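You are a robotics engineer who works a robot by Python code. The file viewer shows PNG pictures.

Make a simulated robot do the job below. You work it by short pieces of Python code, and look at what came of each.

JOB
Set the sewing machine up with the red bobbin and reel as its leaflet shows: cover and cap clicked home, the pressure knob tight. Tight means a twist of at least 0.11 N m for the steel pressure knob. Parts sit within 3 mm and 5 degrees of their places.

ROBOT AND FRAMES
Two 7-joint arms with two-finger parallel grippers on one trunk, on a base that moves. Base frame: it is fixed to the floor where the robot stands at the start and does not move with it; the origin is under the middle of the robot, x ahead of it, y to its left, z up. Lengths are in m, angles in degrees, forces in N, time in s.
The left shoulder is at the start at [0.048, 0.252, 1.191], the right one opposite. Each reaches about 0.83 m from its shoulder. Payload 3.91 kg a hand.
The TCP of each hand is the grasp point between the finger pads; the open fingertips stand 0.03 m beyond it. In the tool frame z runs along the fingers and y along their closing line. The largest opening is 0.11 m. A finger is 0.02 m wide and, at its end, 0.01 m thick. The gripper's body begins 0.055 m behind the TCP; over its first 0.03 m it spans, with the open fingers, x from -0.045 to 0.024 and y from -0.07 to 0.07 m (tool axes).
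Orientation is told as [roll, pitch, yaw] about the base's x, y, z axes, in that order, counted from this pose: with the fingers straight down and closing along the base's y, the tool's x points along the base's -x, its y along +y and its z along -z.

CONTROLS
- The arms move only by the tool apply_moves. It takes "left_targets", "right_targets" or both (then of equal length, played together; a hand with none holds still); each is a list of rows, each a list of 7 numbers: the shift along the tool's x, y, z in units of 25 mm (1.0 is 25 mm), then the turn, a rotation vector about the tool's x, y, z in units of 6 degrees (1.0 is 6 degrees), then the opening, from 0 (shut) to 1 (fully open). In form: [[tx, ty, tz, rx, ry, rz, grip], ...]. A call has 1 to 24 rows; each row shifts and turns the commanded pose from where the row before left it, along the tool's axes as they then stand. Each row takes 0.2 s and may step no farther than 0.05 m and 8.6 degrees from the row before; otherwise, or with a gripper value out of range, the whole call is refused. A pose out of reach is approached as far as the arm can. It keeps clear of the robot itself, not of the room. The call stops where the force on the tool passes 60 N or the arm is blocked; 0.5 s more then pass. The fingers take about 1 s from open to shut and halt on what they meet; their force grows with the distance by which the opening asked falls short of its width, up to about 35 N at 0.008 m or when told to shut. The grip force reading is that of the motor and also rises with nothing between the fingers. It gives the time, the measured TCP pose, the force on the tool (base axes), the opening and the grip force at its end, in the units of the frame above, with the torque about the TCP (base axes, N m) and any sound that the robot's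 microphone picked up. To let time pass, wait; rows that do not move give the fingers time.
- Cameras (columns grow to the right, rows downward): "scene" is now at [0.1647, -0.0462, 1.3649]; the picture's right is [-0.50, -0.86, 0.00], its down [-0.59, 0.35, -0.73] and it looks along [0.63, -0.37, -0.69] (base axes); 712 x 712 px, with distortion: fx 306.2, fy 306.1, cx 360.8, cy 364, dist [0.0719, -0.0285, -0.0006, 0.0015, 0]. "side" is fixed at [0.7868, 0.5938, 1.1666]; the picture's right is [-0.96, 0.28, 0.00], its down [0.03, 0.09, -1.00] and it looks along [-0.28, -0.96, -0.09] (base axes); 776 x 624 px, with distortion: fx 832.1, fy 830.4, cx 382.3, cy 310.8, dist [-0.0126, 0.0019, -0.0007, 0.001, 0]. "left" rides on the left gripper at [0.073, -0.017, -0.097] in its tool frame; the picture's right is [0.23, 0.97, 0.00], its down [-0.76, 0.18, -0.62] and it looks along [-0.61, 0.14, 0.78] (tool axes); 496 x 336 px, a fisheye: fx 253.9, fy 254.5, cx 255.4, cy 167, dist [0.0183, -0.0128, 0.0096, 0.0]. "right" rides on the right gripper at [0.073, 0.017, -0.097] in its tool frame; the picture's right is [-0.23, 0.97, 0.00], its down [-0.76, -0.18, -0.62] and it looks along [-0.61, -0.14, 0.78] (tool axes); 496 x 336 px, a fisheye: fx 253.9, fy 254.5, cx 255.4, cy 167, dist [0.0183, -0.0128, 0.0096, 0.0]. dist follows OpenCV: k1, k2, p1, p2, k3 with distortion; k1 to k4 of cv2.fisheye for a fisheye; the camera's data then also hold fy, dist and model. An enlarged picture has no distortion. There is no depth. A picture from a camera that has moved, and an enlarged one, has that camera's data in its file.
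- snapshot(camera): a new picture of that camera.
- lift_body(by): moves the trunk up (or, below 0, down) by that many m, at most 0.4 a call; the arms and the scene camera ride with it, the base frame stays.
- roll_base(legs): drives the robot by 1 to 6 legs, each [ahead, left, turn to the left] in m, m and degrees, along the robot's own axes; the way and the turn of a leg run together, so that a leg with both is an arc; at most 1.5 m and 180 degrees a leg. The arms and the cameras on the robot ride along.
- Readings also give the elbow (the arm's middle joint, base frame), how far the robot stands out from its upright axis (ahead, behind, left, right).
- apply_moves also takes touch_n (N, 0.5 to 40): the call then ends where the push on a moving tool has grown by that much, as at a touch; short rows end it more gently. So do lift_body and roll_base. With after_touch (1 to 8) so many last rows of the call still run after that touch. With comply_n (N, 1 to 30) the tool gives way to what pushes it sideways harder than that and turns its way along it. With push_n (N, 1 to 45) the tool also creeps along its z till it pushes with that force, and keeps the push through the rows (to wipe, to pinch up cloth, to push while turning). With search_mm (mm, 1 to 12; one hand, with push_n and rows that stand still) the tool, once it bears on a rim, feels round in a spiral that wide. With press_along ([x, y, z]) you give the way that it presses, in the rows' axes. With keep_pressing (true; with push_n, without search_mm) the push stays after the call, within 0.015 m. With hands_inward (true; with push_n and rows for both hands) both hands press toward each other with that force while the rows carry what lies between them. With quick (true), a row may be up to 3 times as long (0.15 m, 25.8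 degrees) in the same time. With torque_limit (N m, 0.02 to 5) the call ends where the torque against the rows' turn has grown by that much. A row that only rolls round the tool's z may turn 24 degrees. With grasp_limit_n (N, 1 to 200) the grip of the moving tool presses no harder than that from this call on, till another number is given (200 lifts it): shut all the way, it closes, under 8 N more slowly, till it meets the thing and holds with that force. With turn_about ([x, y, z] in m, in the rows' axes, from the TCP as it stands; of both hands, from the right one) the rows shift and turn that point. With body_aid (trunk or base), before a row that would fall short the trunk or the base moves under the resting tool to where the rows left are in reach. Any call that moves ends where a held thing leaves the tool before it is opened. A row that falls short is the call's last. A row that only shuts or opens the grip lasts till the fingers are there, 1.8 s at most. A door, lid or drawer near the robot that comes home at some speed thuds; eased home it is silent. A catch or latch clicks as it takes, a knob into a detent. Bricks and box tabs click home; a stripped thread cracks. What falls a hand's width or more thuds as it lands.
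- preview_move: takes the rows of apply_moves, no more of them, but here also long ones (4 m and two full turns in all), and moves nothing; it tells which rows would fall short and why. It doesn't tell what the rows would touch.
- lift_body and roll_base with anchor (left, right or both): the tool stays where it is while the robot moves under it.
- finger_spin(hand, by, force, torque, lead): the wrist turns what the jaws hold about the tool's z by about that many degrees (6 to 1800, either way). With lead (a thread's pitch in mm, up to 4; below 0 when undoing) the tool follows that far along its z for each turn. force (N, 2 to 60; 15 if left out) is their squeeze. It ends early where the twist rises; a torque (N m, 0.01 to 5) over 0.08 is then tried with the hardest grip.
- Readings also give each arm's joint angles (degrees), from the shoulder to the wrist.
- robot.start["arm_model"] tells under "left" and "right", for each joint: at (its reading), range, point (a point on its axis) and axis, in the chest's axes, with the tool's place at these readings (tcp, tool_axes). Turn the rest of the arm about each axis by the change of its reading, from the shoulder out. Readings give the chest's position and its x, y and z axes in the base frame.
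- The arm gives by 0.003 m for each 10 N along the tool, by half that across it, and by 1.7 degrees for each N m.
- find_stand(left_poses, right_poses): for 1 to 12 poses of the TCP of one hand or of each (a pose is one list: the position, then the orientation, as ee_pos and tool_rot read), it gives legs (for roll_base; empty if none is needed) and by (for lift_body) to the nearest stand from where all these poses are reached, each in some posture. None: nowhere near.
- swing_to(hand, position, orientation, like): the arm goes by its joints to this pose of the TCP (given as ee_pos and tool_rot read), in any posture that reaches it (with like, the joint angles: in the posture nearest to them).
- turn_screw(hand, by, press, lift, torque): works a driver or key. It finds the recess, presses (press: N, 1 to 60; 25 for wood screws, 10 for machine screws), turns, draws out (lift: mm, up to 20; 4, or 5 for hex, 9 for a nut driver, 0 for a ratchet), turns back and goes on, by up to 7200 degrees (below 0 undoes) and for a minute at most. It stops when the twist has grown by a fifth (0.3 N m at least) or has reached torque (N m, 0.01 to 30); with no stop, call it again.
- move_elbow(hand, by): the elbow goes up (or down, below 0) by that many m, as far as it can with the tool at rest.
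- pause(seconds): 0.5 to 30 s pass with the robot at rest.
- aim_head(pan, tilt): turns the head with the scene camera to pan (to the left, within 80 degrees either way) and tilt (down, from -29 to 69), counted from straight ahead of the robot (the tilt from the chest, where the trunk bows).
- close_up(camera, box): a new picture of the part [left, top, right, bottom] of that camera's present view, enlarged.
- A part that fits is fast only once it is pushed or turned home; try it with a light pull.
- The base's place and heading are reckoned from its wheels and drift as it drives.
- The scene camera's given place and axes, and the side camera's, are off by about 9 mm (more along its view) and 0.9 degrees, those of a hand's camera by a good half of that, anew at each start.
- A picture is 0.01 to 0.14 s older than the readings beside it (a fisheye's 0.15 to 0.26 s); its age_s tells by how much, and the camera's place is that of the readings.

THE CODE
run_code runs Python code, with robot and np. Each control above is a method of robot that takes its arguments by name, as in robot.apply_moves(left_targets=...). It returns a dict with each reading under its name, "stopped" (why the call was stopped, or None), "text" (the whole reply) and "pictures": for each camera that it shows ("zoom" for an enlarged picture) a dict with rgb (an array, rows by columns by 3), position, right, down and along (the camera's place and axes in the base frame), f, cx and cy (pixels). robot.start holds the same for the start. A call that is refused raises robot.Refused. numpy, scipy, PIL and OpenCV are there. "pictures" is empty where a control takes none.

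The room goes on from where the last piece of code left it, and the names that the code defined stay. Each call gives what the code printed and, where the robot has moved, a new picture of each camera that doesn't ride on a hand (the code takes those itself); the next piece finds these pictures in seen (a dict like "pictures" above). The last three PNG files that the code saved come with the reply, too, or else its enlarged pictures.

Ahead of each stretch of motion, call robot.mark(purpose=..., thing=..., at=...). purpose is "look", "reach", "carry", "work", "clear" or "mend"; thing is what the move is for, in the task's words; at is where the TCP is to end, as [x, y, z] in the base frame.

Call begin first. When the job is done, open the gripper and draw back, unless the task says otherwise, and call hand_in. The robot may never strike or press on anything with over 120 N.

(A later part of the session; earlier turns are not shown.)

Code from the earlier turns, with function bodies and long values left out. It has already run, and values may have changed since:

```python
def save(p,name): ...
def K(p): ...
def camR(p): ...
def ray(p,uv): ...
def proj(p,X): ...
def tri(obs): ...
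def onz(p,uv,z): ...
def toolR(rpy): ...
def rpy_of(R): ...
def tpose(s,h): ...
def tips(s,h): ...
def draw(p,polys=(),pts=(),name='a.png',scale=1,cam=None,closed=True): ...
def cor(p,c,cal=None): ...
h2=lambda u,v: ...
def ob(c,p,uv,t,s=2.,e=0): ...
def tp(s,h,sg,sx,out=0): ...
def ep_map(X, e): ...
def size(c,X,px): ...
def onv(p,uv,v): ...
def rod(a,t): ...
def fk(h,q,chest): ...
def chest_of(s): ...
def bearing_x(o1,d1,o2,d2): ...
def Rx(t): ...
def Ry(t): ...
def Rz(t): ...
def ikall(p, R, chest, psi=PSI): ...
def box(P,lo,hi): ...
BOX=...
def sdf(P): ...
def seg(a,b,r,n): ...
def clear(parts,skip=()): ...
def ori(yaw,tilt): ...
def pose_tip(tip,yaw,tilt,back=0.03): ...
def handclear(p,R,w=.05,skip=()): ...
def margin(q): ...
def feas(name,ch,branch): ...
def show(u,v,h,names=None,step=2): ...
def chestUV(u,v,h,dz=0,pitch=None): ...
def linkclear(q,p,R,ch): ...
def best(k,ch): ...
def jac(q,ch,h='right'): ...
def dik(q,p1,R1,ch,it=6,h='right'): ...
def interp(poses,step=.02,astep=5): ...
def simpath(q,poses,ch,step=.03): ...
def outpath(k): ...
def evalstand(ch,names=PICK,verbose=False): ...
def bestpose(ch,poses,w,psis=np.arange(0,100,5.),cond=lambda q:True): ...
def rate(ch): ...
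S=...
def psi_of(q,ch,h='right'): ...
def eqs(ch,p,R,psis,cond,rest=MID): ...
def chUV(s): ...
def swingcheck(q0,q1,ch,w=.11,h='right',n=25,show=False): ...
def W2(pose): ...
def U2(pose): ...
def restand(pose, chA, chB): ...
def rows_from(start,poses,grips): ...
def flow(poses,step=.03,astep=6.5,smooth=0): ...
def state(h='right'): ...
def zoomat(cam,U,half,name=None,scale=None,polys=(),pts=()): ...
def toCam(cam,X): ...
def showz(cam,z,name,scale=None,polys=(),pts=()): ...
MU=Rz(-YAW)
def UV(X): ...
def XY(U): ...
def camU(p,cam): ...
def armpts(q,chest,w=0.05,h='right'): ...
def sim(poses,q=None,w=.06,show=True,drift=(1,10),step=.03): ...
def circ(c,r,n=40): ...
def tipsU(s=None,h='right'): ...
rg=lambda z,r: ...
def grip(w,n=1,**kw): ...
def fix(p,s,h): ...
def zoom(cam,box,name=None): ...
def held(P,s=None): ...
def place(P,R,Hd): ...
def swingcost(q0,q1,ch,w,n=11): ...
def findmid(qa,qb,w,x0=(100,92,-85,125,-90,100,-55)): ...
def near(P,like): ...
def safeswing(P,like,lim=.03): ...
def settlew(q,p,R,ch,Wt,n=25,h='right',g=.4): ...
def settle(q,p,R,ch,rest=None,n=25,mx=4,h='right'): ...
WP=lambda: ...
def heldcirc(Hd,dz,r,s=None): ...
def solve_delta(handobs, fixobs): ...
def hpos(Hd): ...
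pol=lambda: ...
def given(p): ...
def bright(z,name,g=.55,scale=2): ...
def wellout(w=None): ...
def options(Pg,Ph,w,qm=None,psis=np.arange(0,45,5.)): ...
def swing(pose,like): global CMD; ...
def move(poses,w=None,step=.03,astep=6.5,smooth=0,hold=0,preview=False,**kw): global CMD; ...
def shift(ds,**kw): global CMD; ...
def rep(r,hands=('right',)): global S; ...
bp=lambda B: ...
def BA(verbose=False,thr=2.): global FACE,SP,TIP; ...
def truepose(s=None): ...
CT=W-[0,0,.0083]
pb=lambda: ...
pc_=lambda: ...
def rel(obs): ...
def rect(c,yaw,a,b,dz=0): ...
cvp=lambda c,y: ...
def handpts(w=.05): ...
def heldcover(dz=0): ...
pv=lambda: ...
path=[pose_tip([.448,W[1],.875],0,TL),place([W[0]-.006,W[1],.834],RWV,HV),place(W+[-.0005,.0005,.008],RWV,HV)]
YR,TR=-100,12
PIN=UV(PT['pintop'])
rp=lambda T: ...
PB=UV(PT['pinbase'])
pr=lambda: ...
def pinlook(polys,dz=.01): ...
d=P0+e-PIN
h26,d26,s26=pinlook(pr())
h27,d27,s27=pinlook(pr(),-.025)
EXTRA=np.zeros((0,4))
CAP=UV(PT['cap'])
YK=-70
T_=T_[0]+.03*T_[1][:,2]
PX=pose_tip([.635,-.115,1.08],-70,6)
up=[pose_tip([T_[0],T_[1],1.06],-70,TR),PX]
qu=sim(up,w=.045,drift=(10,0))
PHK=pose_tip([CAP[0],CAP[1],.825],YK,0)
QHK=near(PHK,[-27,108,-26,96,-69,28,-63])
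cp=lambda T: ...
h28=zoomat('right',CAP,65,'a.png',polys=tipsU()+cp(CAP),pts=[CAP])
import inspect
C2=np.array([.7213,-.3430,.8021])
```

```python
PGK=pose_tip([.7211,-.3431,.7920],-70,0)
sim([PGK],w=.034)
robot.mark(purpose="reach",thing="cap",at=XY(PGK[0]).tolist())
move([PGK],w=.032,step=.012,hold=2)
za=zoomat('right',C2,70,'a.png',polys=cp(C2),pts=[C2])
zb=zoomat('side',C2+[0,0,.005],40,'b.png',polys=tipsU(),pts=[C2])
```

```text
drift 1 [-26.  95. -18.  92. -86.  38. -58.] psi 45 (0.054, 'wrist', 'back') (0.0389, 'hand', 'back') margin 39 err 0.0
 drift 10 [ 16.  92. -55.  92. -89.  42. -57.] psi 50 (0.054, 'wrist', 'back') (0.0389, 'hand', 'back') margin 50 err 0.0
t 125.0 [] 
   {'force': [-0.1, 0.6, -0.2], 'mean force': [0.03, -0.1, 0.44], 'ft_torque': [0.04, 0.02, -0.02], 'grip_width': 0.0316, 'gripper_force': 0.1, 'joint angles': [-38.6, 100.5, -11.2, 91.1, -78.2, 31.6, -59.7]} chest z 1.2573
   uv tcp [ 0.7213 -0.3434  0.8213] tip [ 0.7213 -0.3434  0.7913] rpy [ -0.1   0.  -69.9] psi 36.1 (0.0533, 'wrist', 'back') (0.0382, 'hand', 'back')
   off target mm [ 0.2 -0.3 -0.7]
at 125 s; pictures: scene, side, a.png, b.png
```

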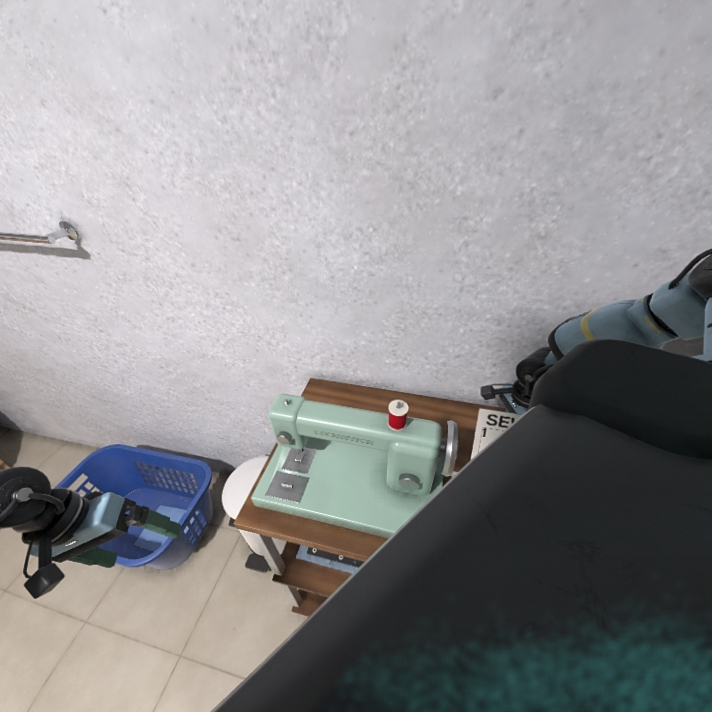

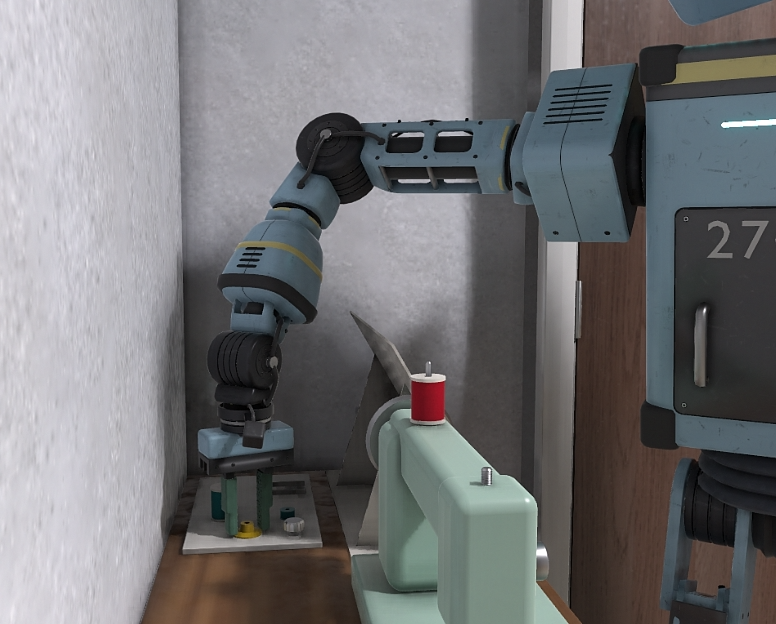

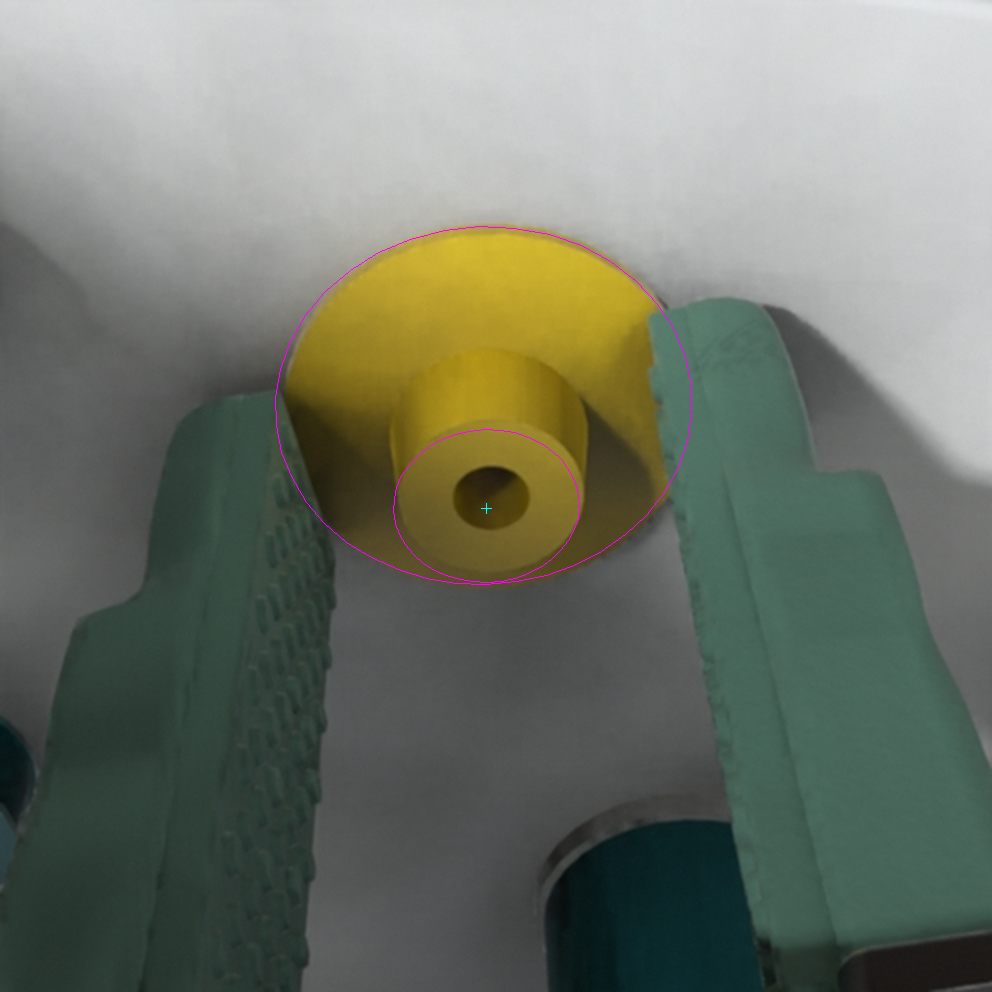

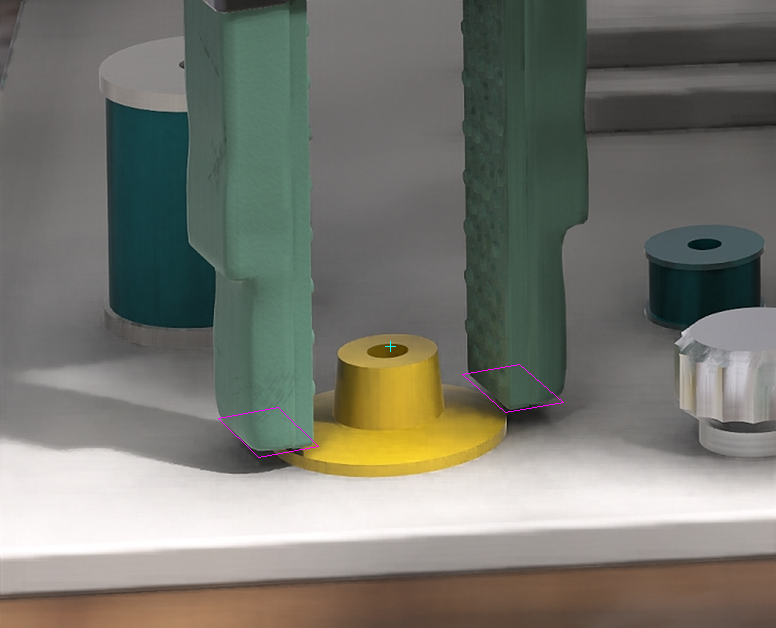

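```python
grip(0.0,grasp_limit_n=30)
za=zoomat('right',C2,70,'a.png',polys=cp(C2),pts=[C2])
zb=zoomat('side',C2+[0,0,.005],40,'b.png',polys=tipsU(),pts=[C2])
KT=np.array([.6627,-.3311,.8062])
kp=lambda T:[circ(T,.0105),circ(T-[0,0,.003],.013),circ(T-[0,0,.018],.009)]
zk=zoomat('right',KT,50,'c.png',polys=kp(KT),pts=[KT])
```

```text
t 126.0 [] 
   {'force': [1.1, -0.7, 0.5], 'mean force': [-0.22, 0.13, 0.08], 'ft_torque': [0.01, -0.01, 0.03], 'grip_width': 0.0155, 'gripper_force': 26.8, 'joint angles': [-38.6, 100.5, -11.2, 91.2, -78.2, 31.6, -59.7]} chest z 1.2573
   uv tcp [ 0.7213 -0.3433  0.8214] tip [ 0.7213 -0.3433  0.7914] rpy [ -0.1   0.  -69.9] psi 36.1 (0.0537, 'wrist', 'back') (0.0388, 'hand', 'back')
at 126 s; pictures: scene, side, a.png, b.png, c.png
```

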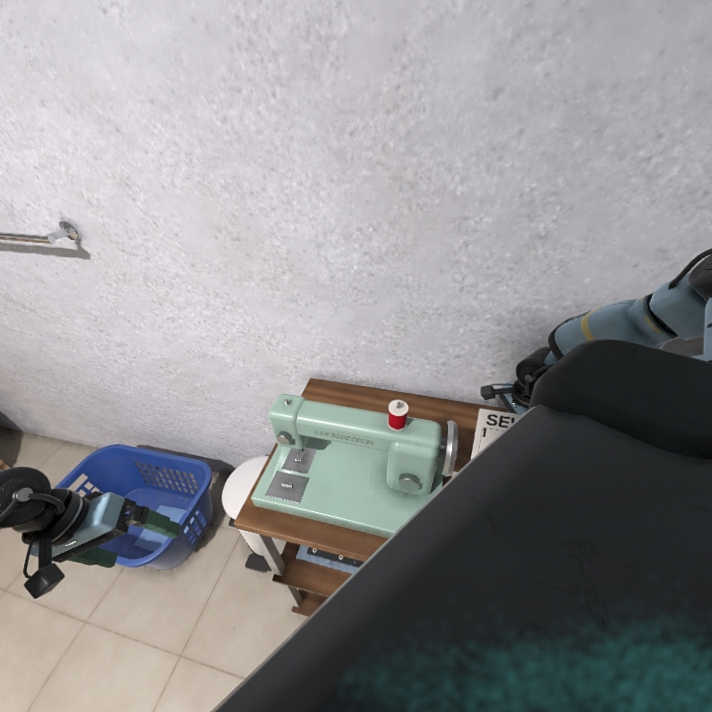

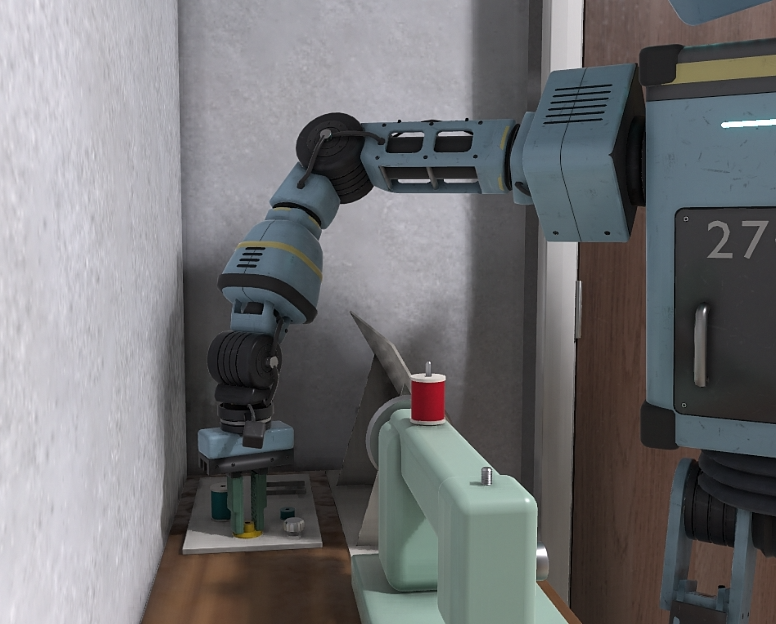

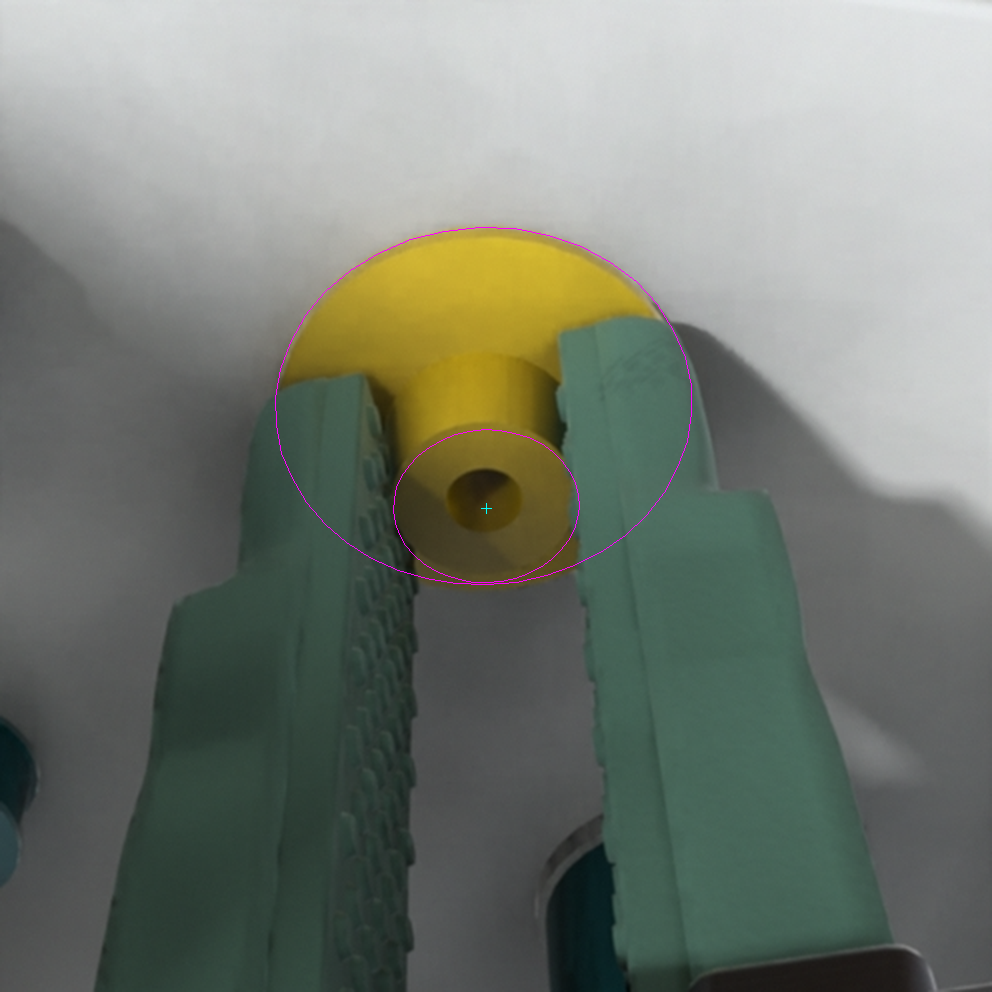

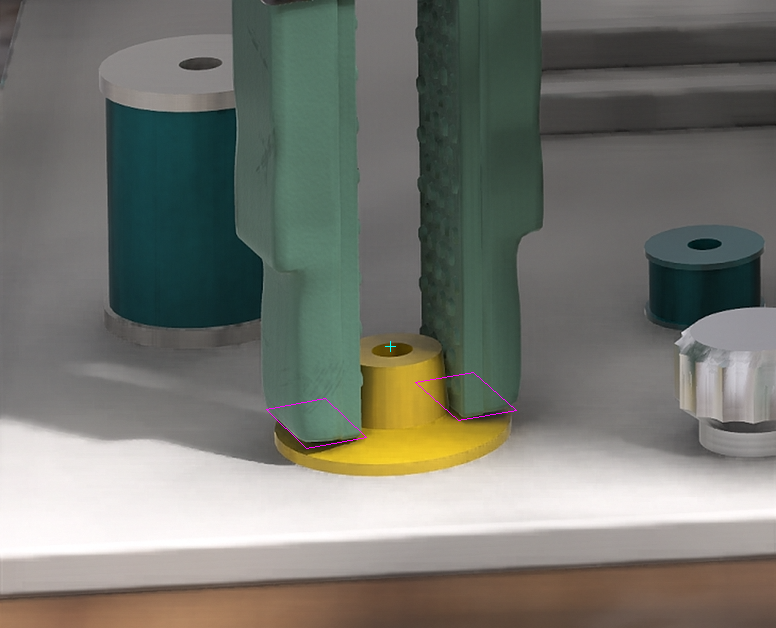

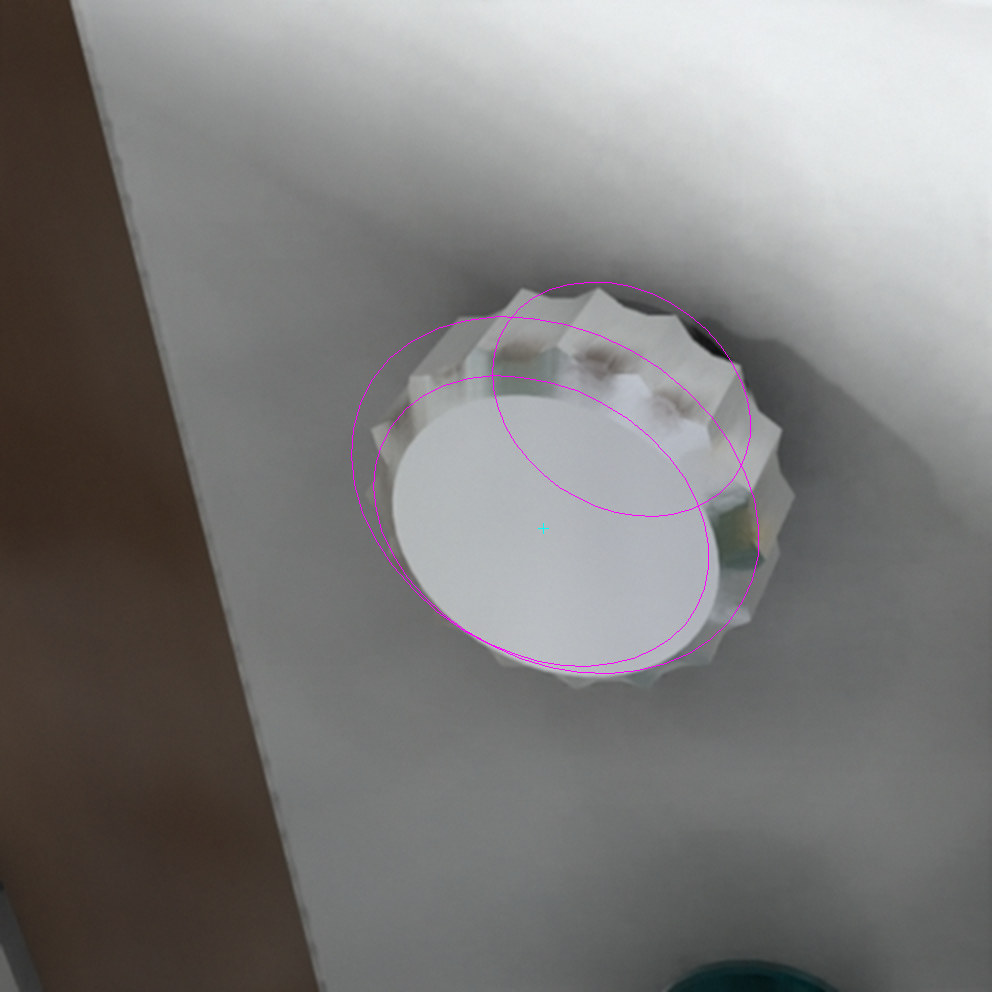

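```python
hk1,dk1,zk1=za,zb,zk
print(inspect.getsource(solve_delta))
d=solve_delta([],[(camU(za,'right'),C2,h2((484,500)),1.),(camU(zb,'side'),C2,np.array((392,348.)),1.5)])
print(d)
CT=C2+np.array(d).ravel()[:3]
Hk=held(CT); print(Hk)
print(EXTRA)
R70=ori(-70,0)
PP=place(PIN+[0,0,.014+.007],R70,Hk)
path=[pose_tip([.721,-.343,.86],-70,0),pose_tip([.68,-.26,1.02],-70,0),pose_tip([.61,-.14,1.08],-70,0),(PP[0]+[0,0,.012],R70),PP]
sim(path,w=.016,drift=(0,1,10))
print(move(path,smooth=2,preview=True))
```

```text
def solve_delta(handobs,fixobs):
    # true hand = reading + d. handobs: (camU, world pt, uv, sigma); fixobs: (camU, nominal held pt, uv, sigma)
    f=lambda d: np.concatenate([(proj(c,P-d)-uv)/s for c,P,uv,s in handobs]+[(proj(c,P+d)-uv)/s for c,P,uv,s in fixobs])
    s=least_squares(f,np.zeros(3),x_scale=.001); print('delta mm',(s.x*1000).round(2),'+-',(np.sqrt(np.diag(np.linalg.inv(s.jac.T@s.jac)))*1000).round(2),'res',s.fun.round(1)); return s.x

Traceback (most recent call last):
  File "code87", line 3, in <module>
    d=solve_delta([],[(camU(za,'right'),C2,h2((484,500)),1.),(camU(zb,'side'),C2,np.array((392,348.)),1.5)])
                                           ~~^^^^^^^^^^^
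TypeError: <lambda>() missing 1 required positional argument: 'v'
at 126 s; pictures: none, as the robot has not moved
```

```python
d=solve_delta([],[(camU(za,'right'),C2,np.array(h2(484,500)),1.),(camU(zb,'side'),C2,np.array((392,348.)),1.5)])
CT=C2+d
Hk=held(CT); print(Hk)
print(EXTRA)
R70=ori(-70,0)
PP=place(PIN+[0,0,.014+.007],R70,Hk)
path=[pose_tip([.721,-.343,.86],-70,0),pose_tip([.68,-.26,1.02],-70,0),pose_tip([.61,-.14,1.08],-70,0),(PP[0]+[0,0,.012],R70),PP]
sim(path,w=.016,drift=(0,1,10))
print(move(path,smooth=2,preview=True))
print(BOX)
```

```text
delta mm [-0.32  0.96  0.09] +- [0.14 0.35 0.34] res [0.2 0.  0.2 0. ]
(array([0.0013, 0.0001, 0.0192]), array([ 0.    , -0.0017, -1.    ]))
[]
 drift 0 [-16. 146.   7. 130. -58.  42. -16.] psi 34 (0.0541, 'wrist', 'back') (0.0174, 'hand', 'pin') margin 1 err 0.0
 drift 1 [-20. 131.  18. 130. -70.  56.  -7.] psi 51 (0.0541, 'wrist', 'back') (0.0174, 'hand', 'pin') margin 14 err 0.0
 drift 10 [-20. 131.  18. 130. -70.  56.  -7.] psi 51 (0.0541, 'wrist', 'back') (0.0174, 'hand', 'pin') margin 14 err 0.0
(19, 'every row is in reach')
{'back': ([0.823, -2, 0], [2, 2, 3]), 'side': ([-2, -2, 0], [2, -0.66, 3]), 'door': ([-2, -2, 0], [0.2, -0.557, 3]), 'frame': ([0.195, -2, 0], [0.28, -0.538, 3]), 'arm': ([0.508, -0.17, 0.87], [0.574, 0.162, 0.992]), 'pillar': ([0.49, -0.17, 0.8], [0.585, -0.08, 0.98]), 'wheel': ([0.49, -0.2, 0.9], [0.59, -0.165, 1.0]), 'dial': ([0.497, 0.117, 0.918], [0.52, 0.147, 0.948]), 'pin': ([0.538, -0.083, 0.99], [0.544, -0.077, 1.046]), 'teal': ([0.736, -0.423, 0.78], [0.77, -0.388, 0.833]), 'reelon': ([0.523, -0.1, 0.98], [0.563, -0.06, 1.035])}
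at 126 s; pictures: scene, side
```

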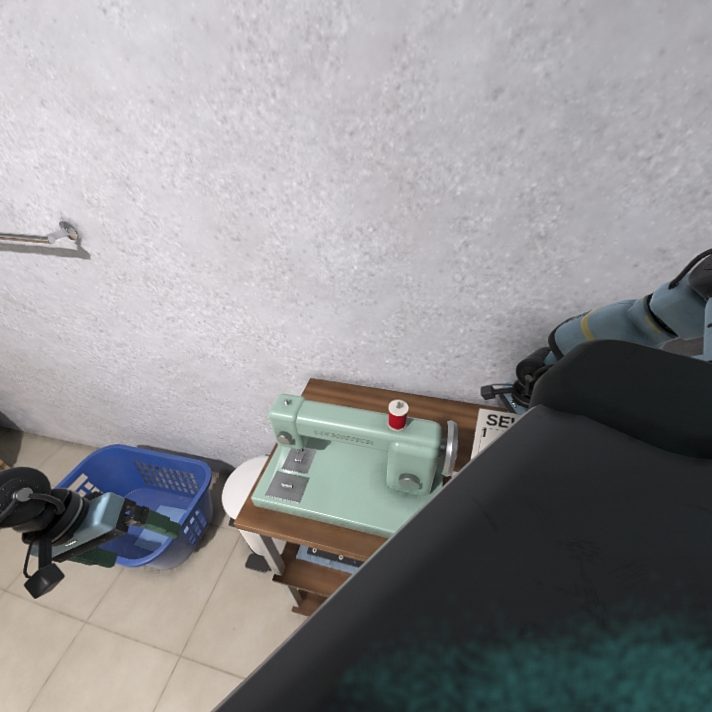

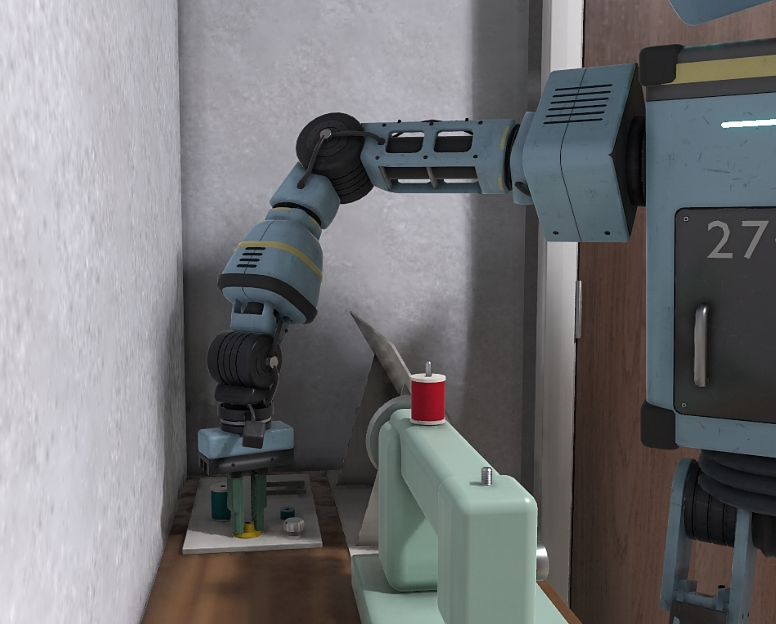

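```python
robot.mark(purpose="carry",thing="cap",at=XY(PP[0]-[0,0,.018]).tolist())
move(path,smooth=2,hold=2)
pl=lambda:[heldcirc(Hk,0,.008),heldcirc(Hk,-.0145,.0193),circ(PIN,.003)]
za,zb,zc=pinlook(pl())
print(hpos(Hk))
```

```text
t 130.3 [] 
   {'force': [1.1, 0.6, 0.7], 'mean force': [0.04, 0.28, -0.27], 'ft_torque': [0.0, 0.0, 0.0], 'grip_width': 0.0155, 'gripper_force': 26.4, 'joint angles': [-19.8, 133.7, 16.5, 129.1, -68.1, 53.4, -8.6]} chest z 1.2575
   uv tcp [ 0.5428 -0.0801  1.0836] tip [ 0.5428 -0.0801  1.0536] rpy [  0.    0.  -69.9] psi 48.3 (0.1403, 'shoulder', 'frame') (0.0162, 'hand', 'pin')
   off target mm [-0.2  1.5 -0.6]
[ 0.5425 -0.0788  1.0644]
at 130 s; pictures: scene, side, a.png, b.png, c.png
```

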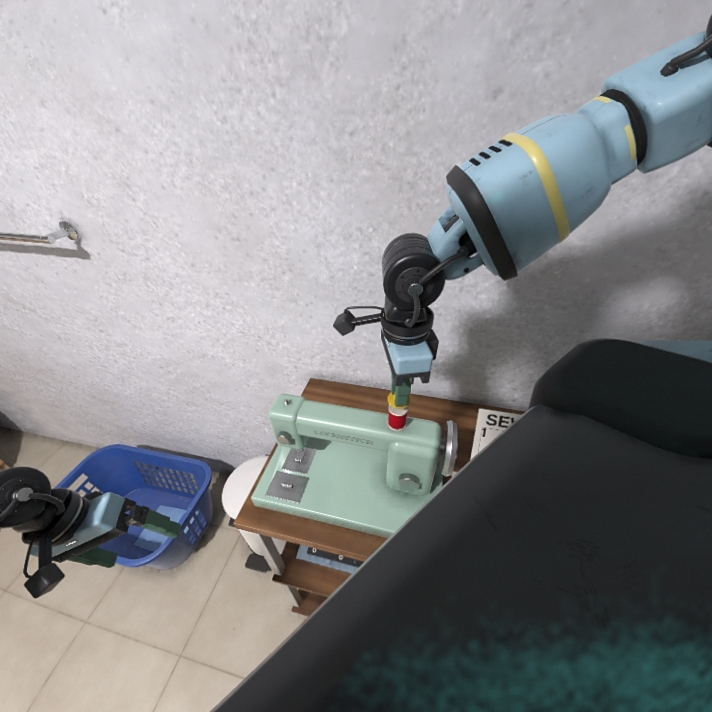

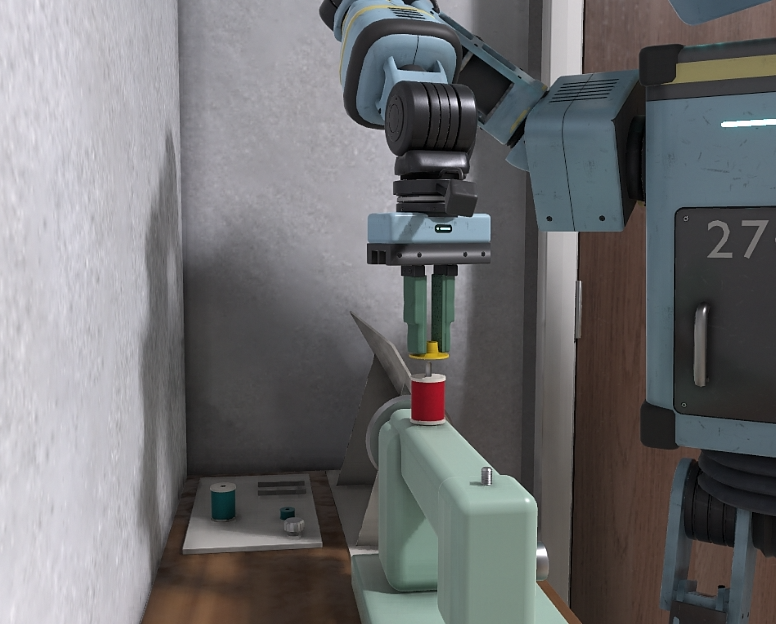

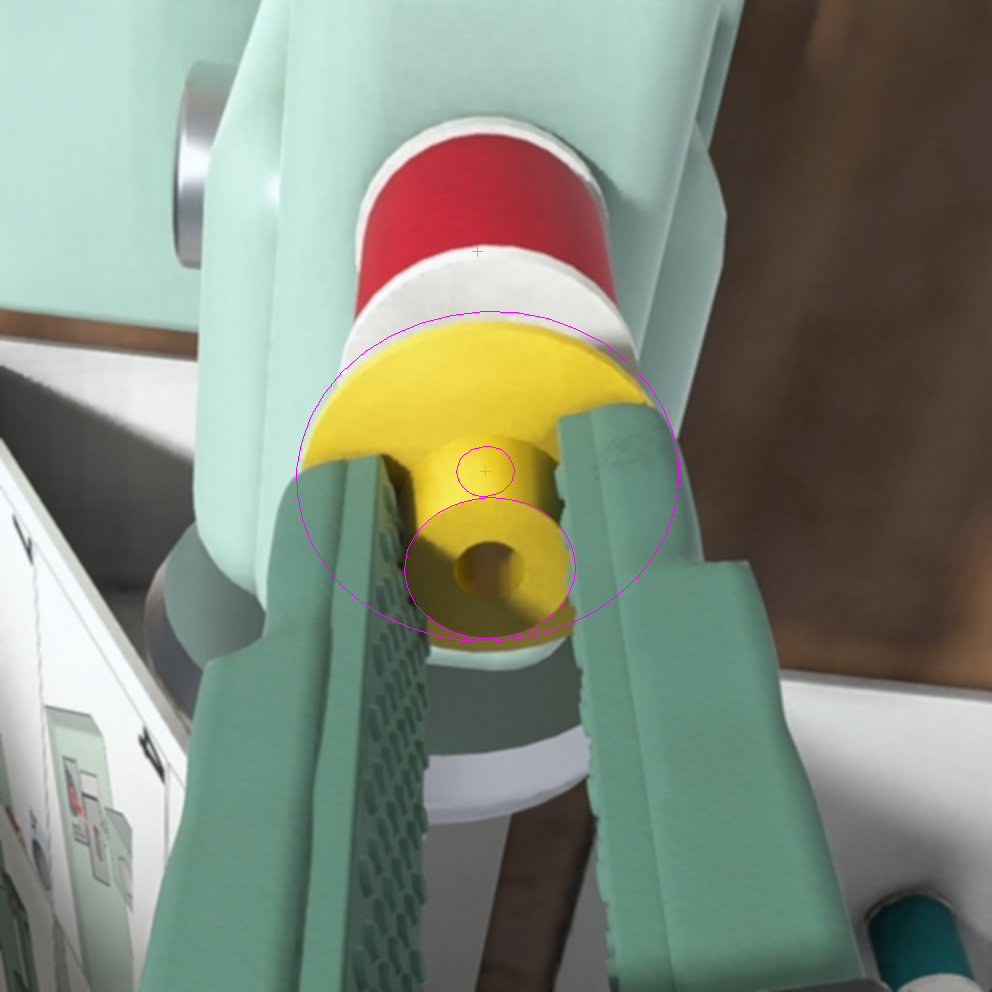

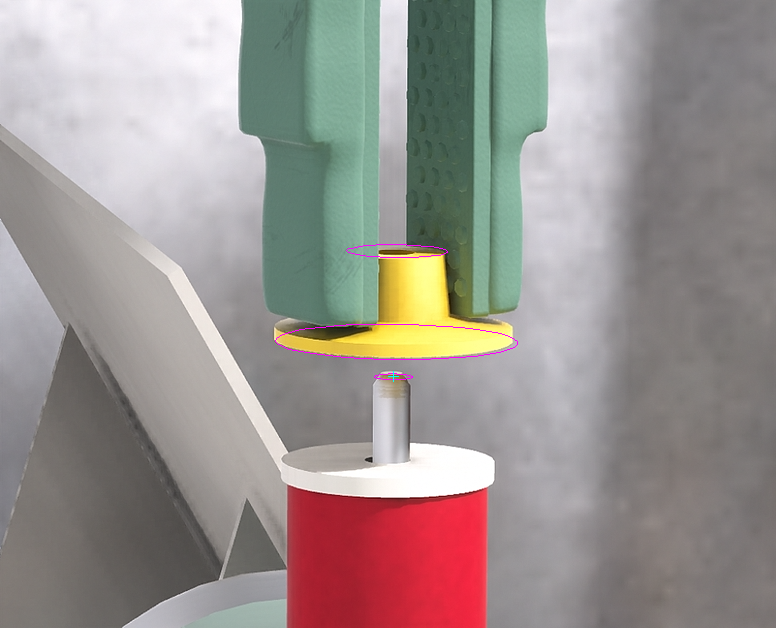

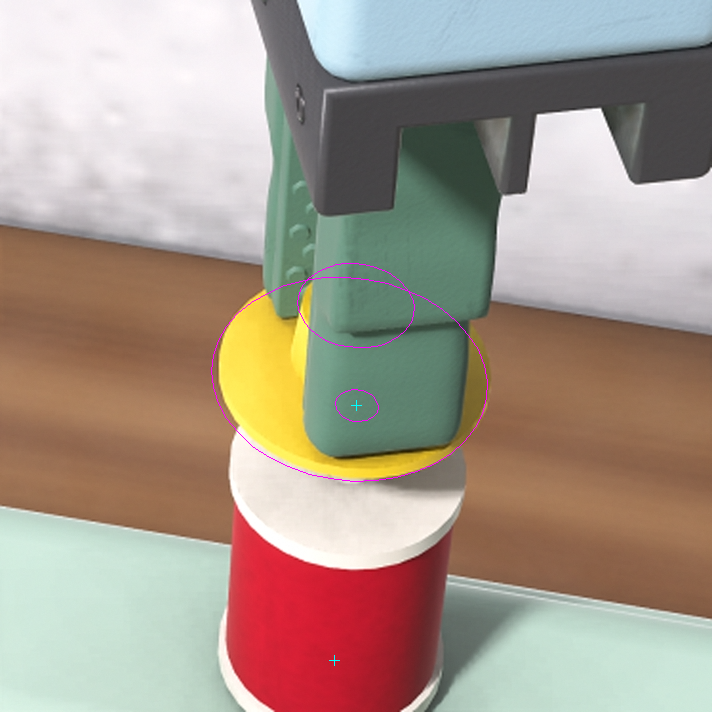

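```python
hk2,dk2,sk2=za,zb,zc
names=[k for k,v in list(globals().items()) if isinstance(v,dict) and 'rgb' in v and v['rgb'].shape[:2]==zc['rgb'].shape[:2]]
for k in names:
    v=globals()[k]
    try: print(k,np.round(v['position'],4),round(v['f']),proj(camU(v,'scene'),PIN).round())
    except Exception as e: print(k,e)
```

```text
S0 [ 0.1647 -0.0462  1.3649] 306 [313. 357.]
zs [ 0.1647 -0.0462  1.3649] 855 [442.  51.]
zf [ 0.1647 -0.0462  1.3649] 1000 [-208.  251.]
z1 [ 0.1647 -0.0462  1.3649] 676 [ 180. -120.]
z3 [ 0.1647 -0.0462  1.3649] 537 [614. 672.]
zw [ 0.1647 -0.0462  1.3649] 1857 [ 873. -432.]
c [ 0.1894 -0.1002  1.4321] 4089 [2565. -540.]
cw [ 0.1742 -0.0294  1.361 ] 1857 [ 971. -408.]
zc [ 0.1808 -0.1417  1.4361] 3643 [357. 406.]
cs [ 0.1893 -0.1002  1.4321] 4089 [2565. -540.]
S1 [0.1569 0.0234 1.4343] 306 [474. 383.]
sc1 [ 0.1806 -0.1419  1.4363] 1460 [659. 208.]
sw [ 0.1805 -0.1421  1.4364] 3667 [1683. -629.]
s4 [ 0.181  -0.1417  1.436 ] 1870 [ -0. 981.]
s6 [ 0.1812 -0.1415  1.4359] 2448 [1245. -299.]
s7 [ 0.1806 -0.1419  1.4362] 2448 [1243. -300.]
s8 [ 0.1809 -0.1418  1.4362] 4089 [1839. -743.]
s9 [ 0.1812 -0.1414  1.4357] 4089 [1842. -743.]
s15 [ 0.1813 -0.1414  1.4358] 4089 [1842. -742.]
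s18 [ 0.1804 -0.1423  1.4365] 2446 [-107. 1142.]
s19 [ 0.1806 -0.1421  1.4364] 4089 [1836. -744.]
s20 [ 0.1806 -0.1421  1.4364] 4089 [1836. -744.]
s21 [ 0.1807 -0.1421  1.4363] 4089 [1837. -744.]
s22 [ 0.1801 -0.1425  1.4368] 4089 [1833. -745.]
s25 [ 0.1811 -0.1417  1.4361] 3643 [357. 406.]
s26 [ 0.1809 -0.1417  1.4361] 3643 [357. 406.]
s27 [ 0.1814 -0.1412  1.4356] 3649 [373. 241.]
sk2 [ 0.1808 -0.1417  1.4361] 3643 [357. 406.]
at 130 s; pictures: none, as the robot has not moved
```

```python
showz('scene',s27,'a.png',polys=[circ(PIN,.003)],pts=[PIN,PB])
showz('scene',s26,'b.png',polys=[circ(PIN,.003)],pts=[PIN,PB])
zl=zoomat('left',PIN,20,'c.png',polys=pl(),pts=[PIN])
```

```text
Traceback (most recent call last):
  File "code91", line 3, in <module>
    zl=zoomat('left',PIN,20,'c.png',polys=pl(),pts=[PIN])
  File "code29", line 5, in zoomat
    z=zoom(cam,[max(0,u-half),max(0,v-half),min(W,u+half),min(H,v+half)])
  File "code37", line 8, in zoom
    p=robot.close_up(camera=cam,box=[int(b) for b in box])['pictures']['zoom']
      ~~~~~~~~~~~~~~^^^^^^^^^^^^^^^^^^^^^^^^^^^^^^^^^^^^^^
Refused: -96 is not a number from 0 to 496
at 130 s; pictures: a.png, b.png
```

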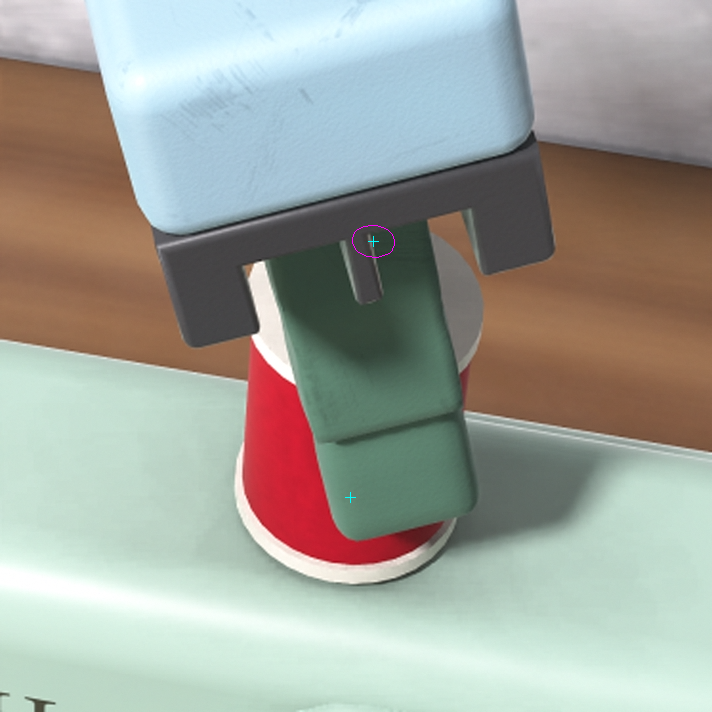

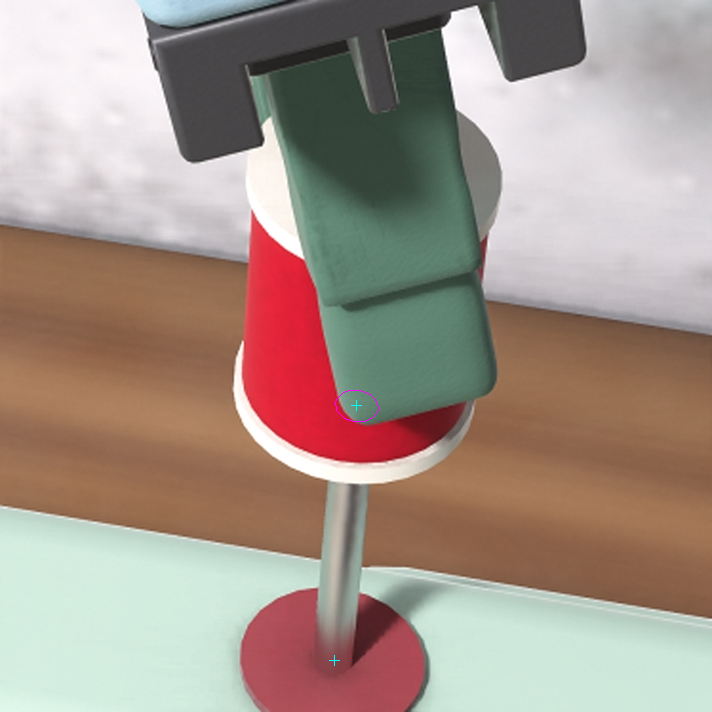

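```python
r=shift([[.0002,-.0002,-.002]]+[[0,0,-.002]]+[[0,0,-.0012]]*4+[[0,0,-.002]]*3+[[0,0,-.0012]]*5,touch_n=5)
print(hpos(Hk))
za,zb,zc=pinlook(pl(),0)
```

```text
t 133.6 ["stopped in row 14 (right hand): the force on the tool changed by as much as was asked; the commanded pose now lies on the row's line, as far along as the tool got"] STOP
   {'force': [0.2, 0.2, -0.5], 'ft_torque': [0.03, -0.03, -0.01], 'grip_width': 0.0155, 'gripper_force': 26.7, 'joint angles': [-22.6, 132.8, 16.8, 129.5, -71.9, 52.2, -6.4]} chest z 1.2569
   uv tcp [ 0.5436 -0.0812  1.0668] tip [ 0.5436 -0.0812  1.0368] rpy [  0.    0.  -69.9] psi 48.6 (0.1408, 'shoulder', 'frame') (0.0012, 'hand', 'reelon')
[ 0.5433 -0.0799  1.0476]
at 134 s; pictures: scene, side, a.png, b.png, c.png
```

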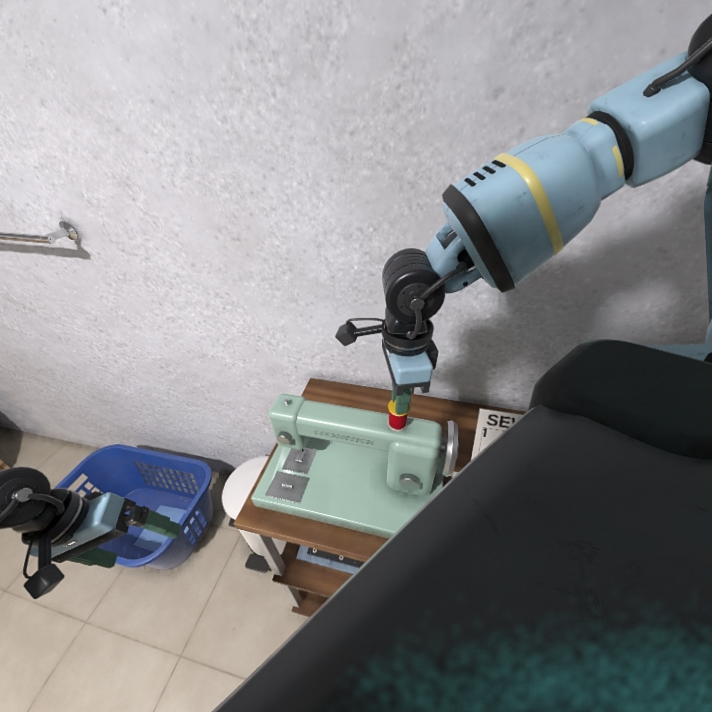

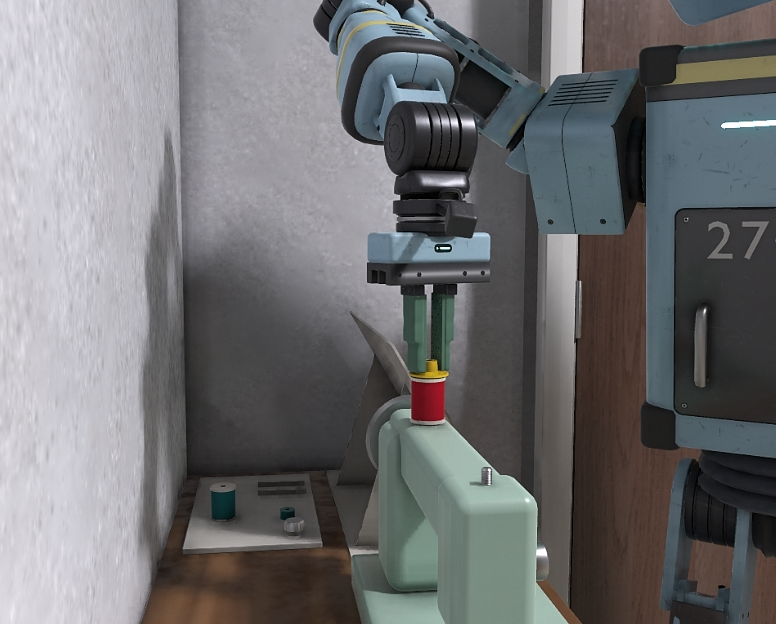

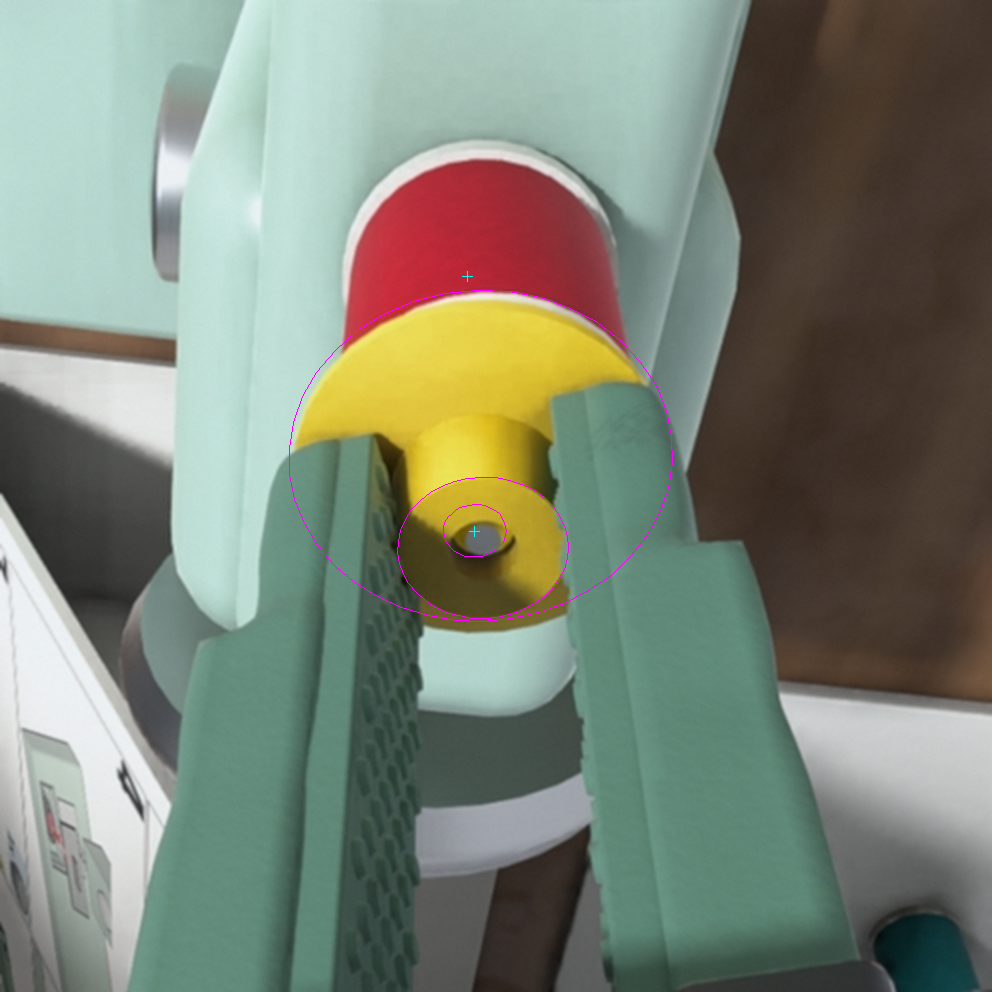

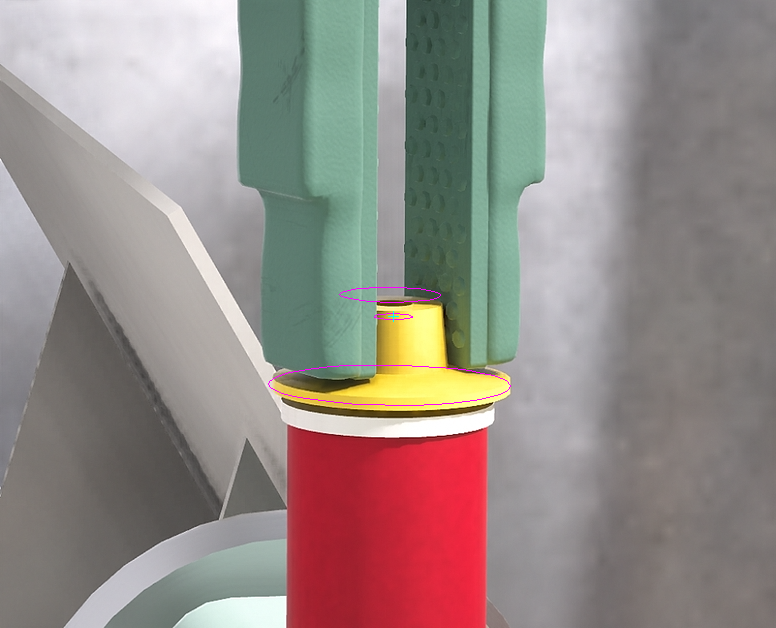

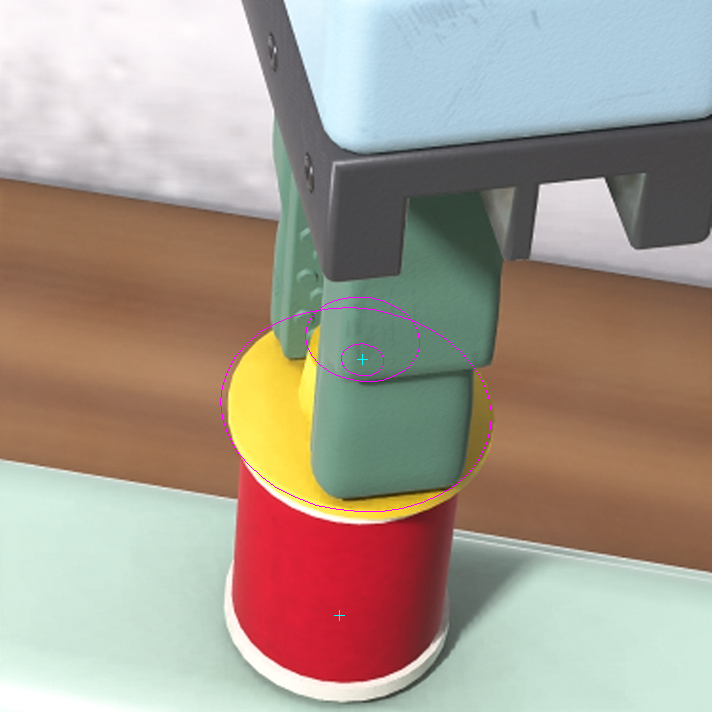

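```python
p0=U2(tpose(S,'right'))[0]
robot.mark(purpose="work",thing="cap",at=XY(p0-[0,0,.002]).tolist())
r=shift([[0,0,-.0008]]*10,touch_n=18)
print(r['text'])
print(hpos(Hk))
za,zb,zc=pinlook(pl(),0)
```

```text
t 135.8 ['heard: snap'] 
   {'force': [2.4, -1.4, 16.2], 'ft_torque': [-0.04, -0.02, -0.04], 'grip_width': 0.0155, 'gripper_force': 26.8, 'joint angles': [-22.9, 132.9, 16.8, 129.6, -72.4, 51.8, -6.0]} chest z 1.257
   uv tcp [ 0.5429 -0.0819  1.0644] tip [ 0.5431 -0.0818  1.0344] rpy [  0.3   0.  -69.8] psi 48.5 (0.1406, 'shoulder', 'frame') (-0.0002, 'hand', 'reelon')
time_s: 135.8
left_ee_pos: [0.3329, 0.2784, 0.8825]
left_tool_rot: [-19.8, 0.0, 21.0]
left_force: [0.1, 0.2, 0.0]
left_ft_torque: [0.01, 0.0, -0.01]
left_grip_width: 0.1099
left_gripper_force: 0.0
left_joint angles: [77.5, 26.7, -88.7, 71.2, -86.0, 69.9, -164.7]
left_elbow: [0.013, 0.313, 1.1421]
right_ee_pos: [0.5311, -0.144, 1.0644]
right_tool_rot: [0.3, 0.0, -75.9]
right_force: [2.4, -1.4, 16.2]
right_ft_torque: [-0.04, -0.02, -0.04]
right_grip_width: 0.0155
right_gripper_force: 26.8
right_joint angles: [-22.9, 132.9, 16.8, 129.6, -72.4, 51.8, -6.0]
right_elbow: [0.5374, -0.392, 1.4346]
right joints allow a turn about the tool's z of: [180.0, -170.0]
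trunk travel left (down, up): [-0.508, 0.006]
robot x, y, heading: [0.0743, -0.1654, 45.9]
stands out: [0.581, 0.28, 0.444, 0.569]
chest position: [0.0689, -0.1721, 1.257]
chest axes: [[0.6861, 0.7115, -0.1521], [-0.7199, 0.6941, -0.0003], [0.1053, 0.1097, 0.9884]]
head pan, tilt: [-40.0, 42.1]
heard: snap
[ 0.5427 -0.0805  1.0452]
at 136 s; pictures: scene, side, a.png, b.png, c.png
```

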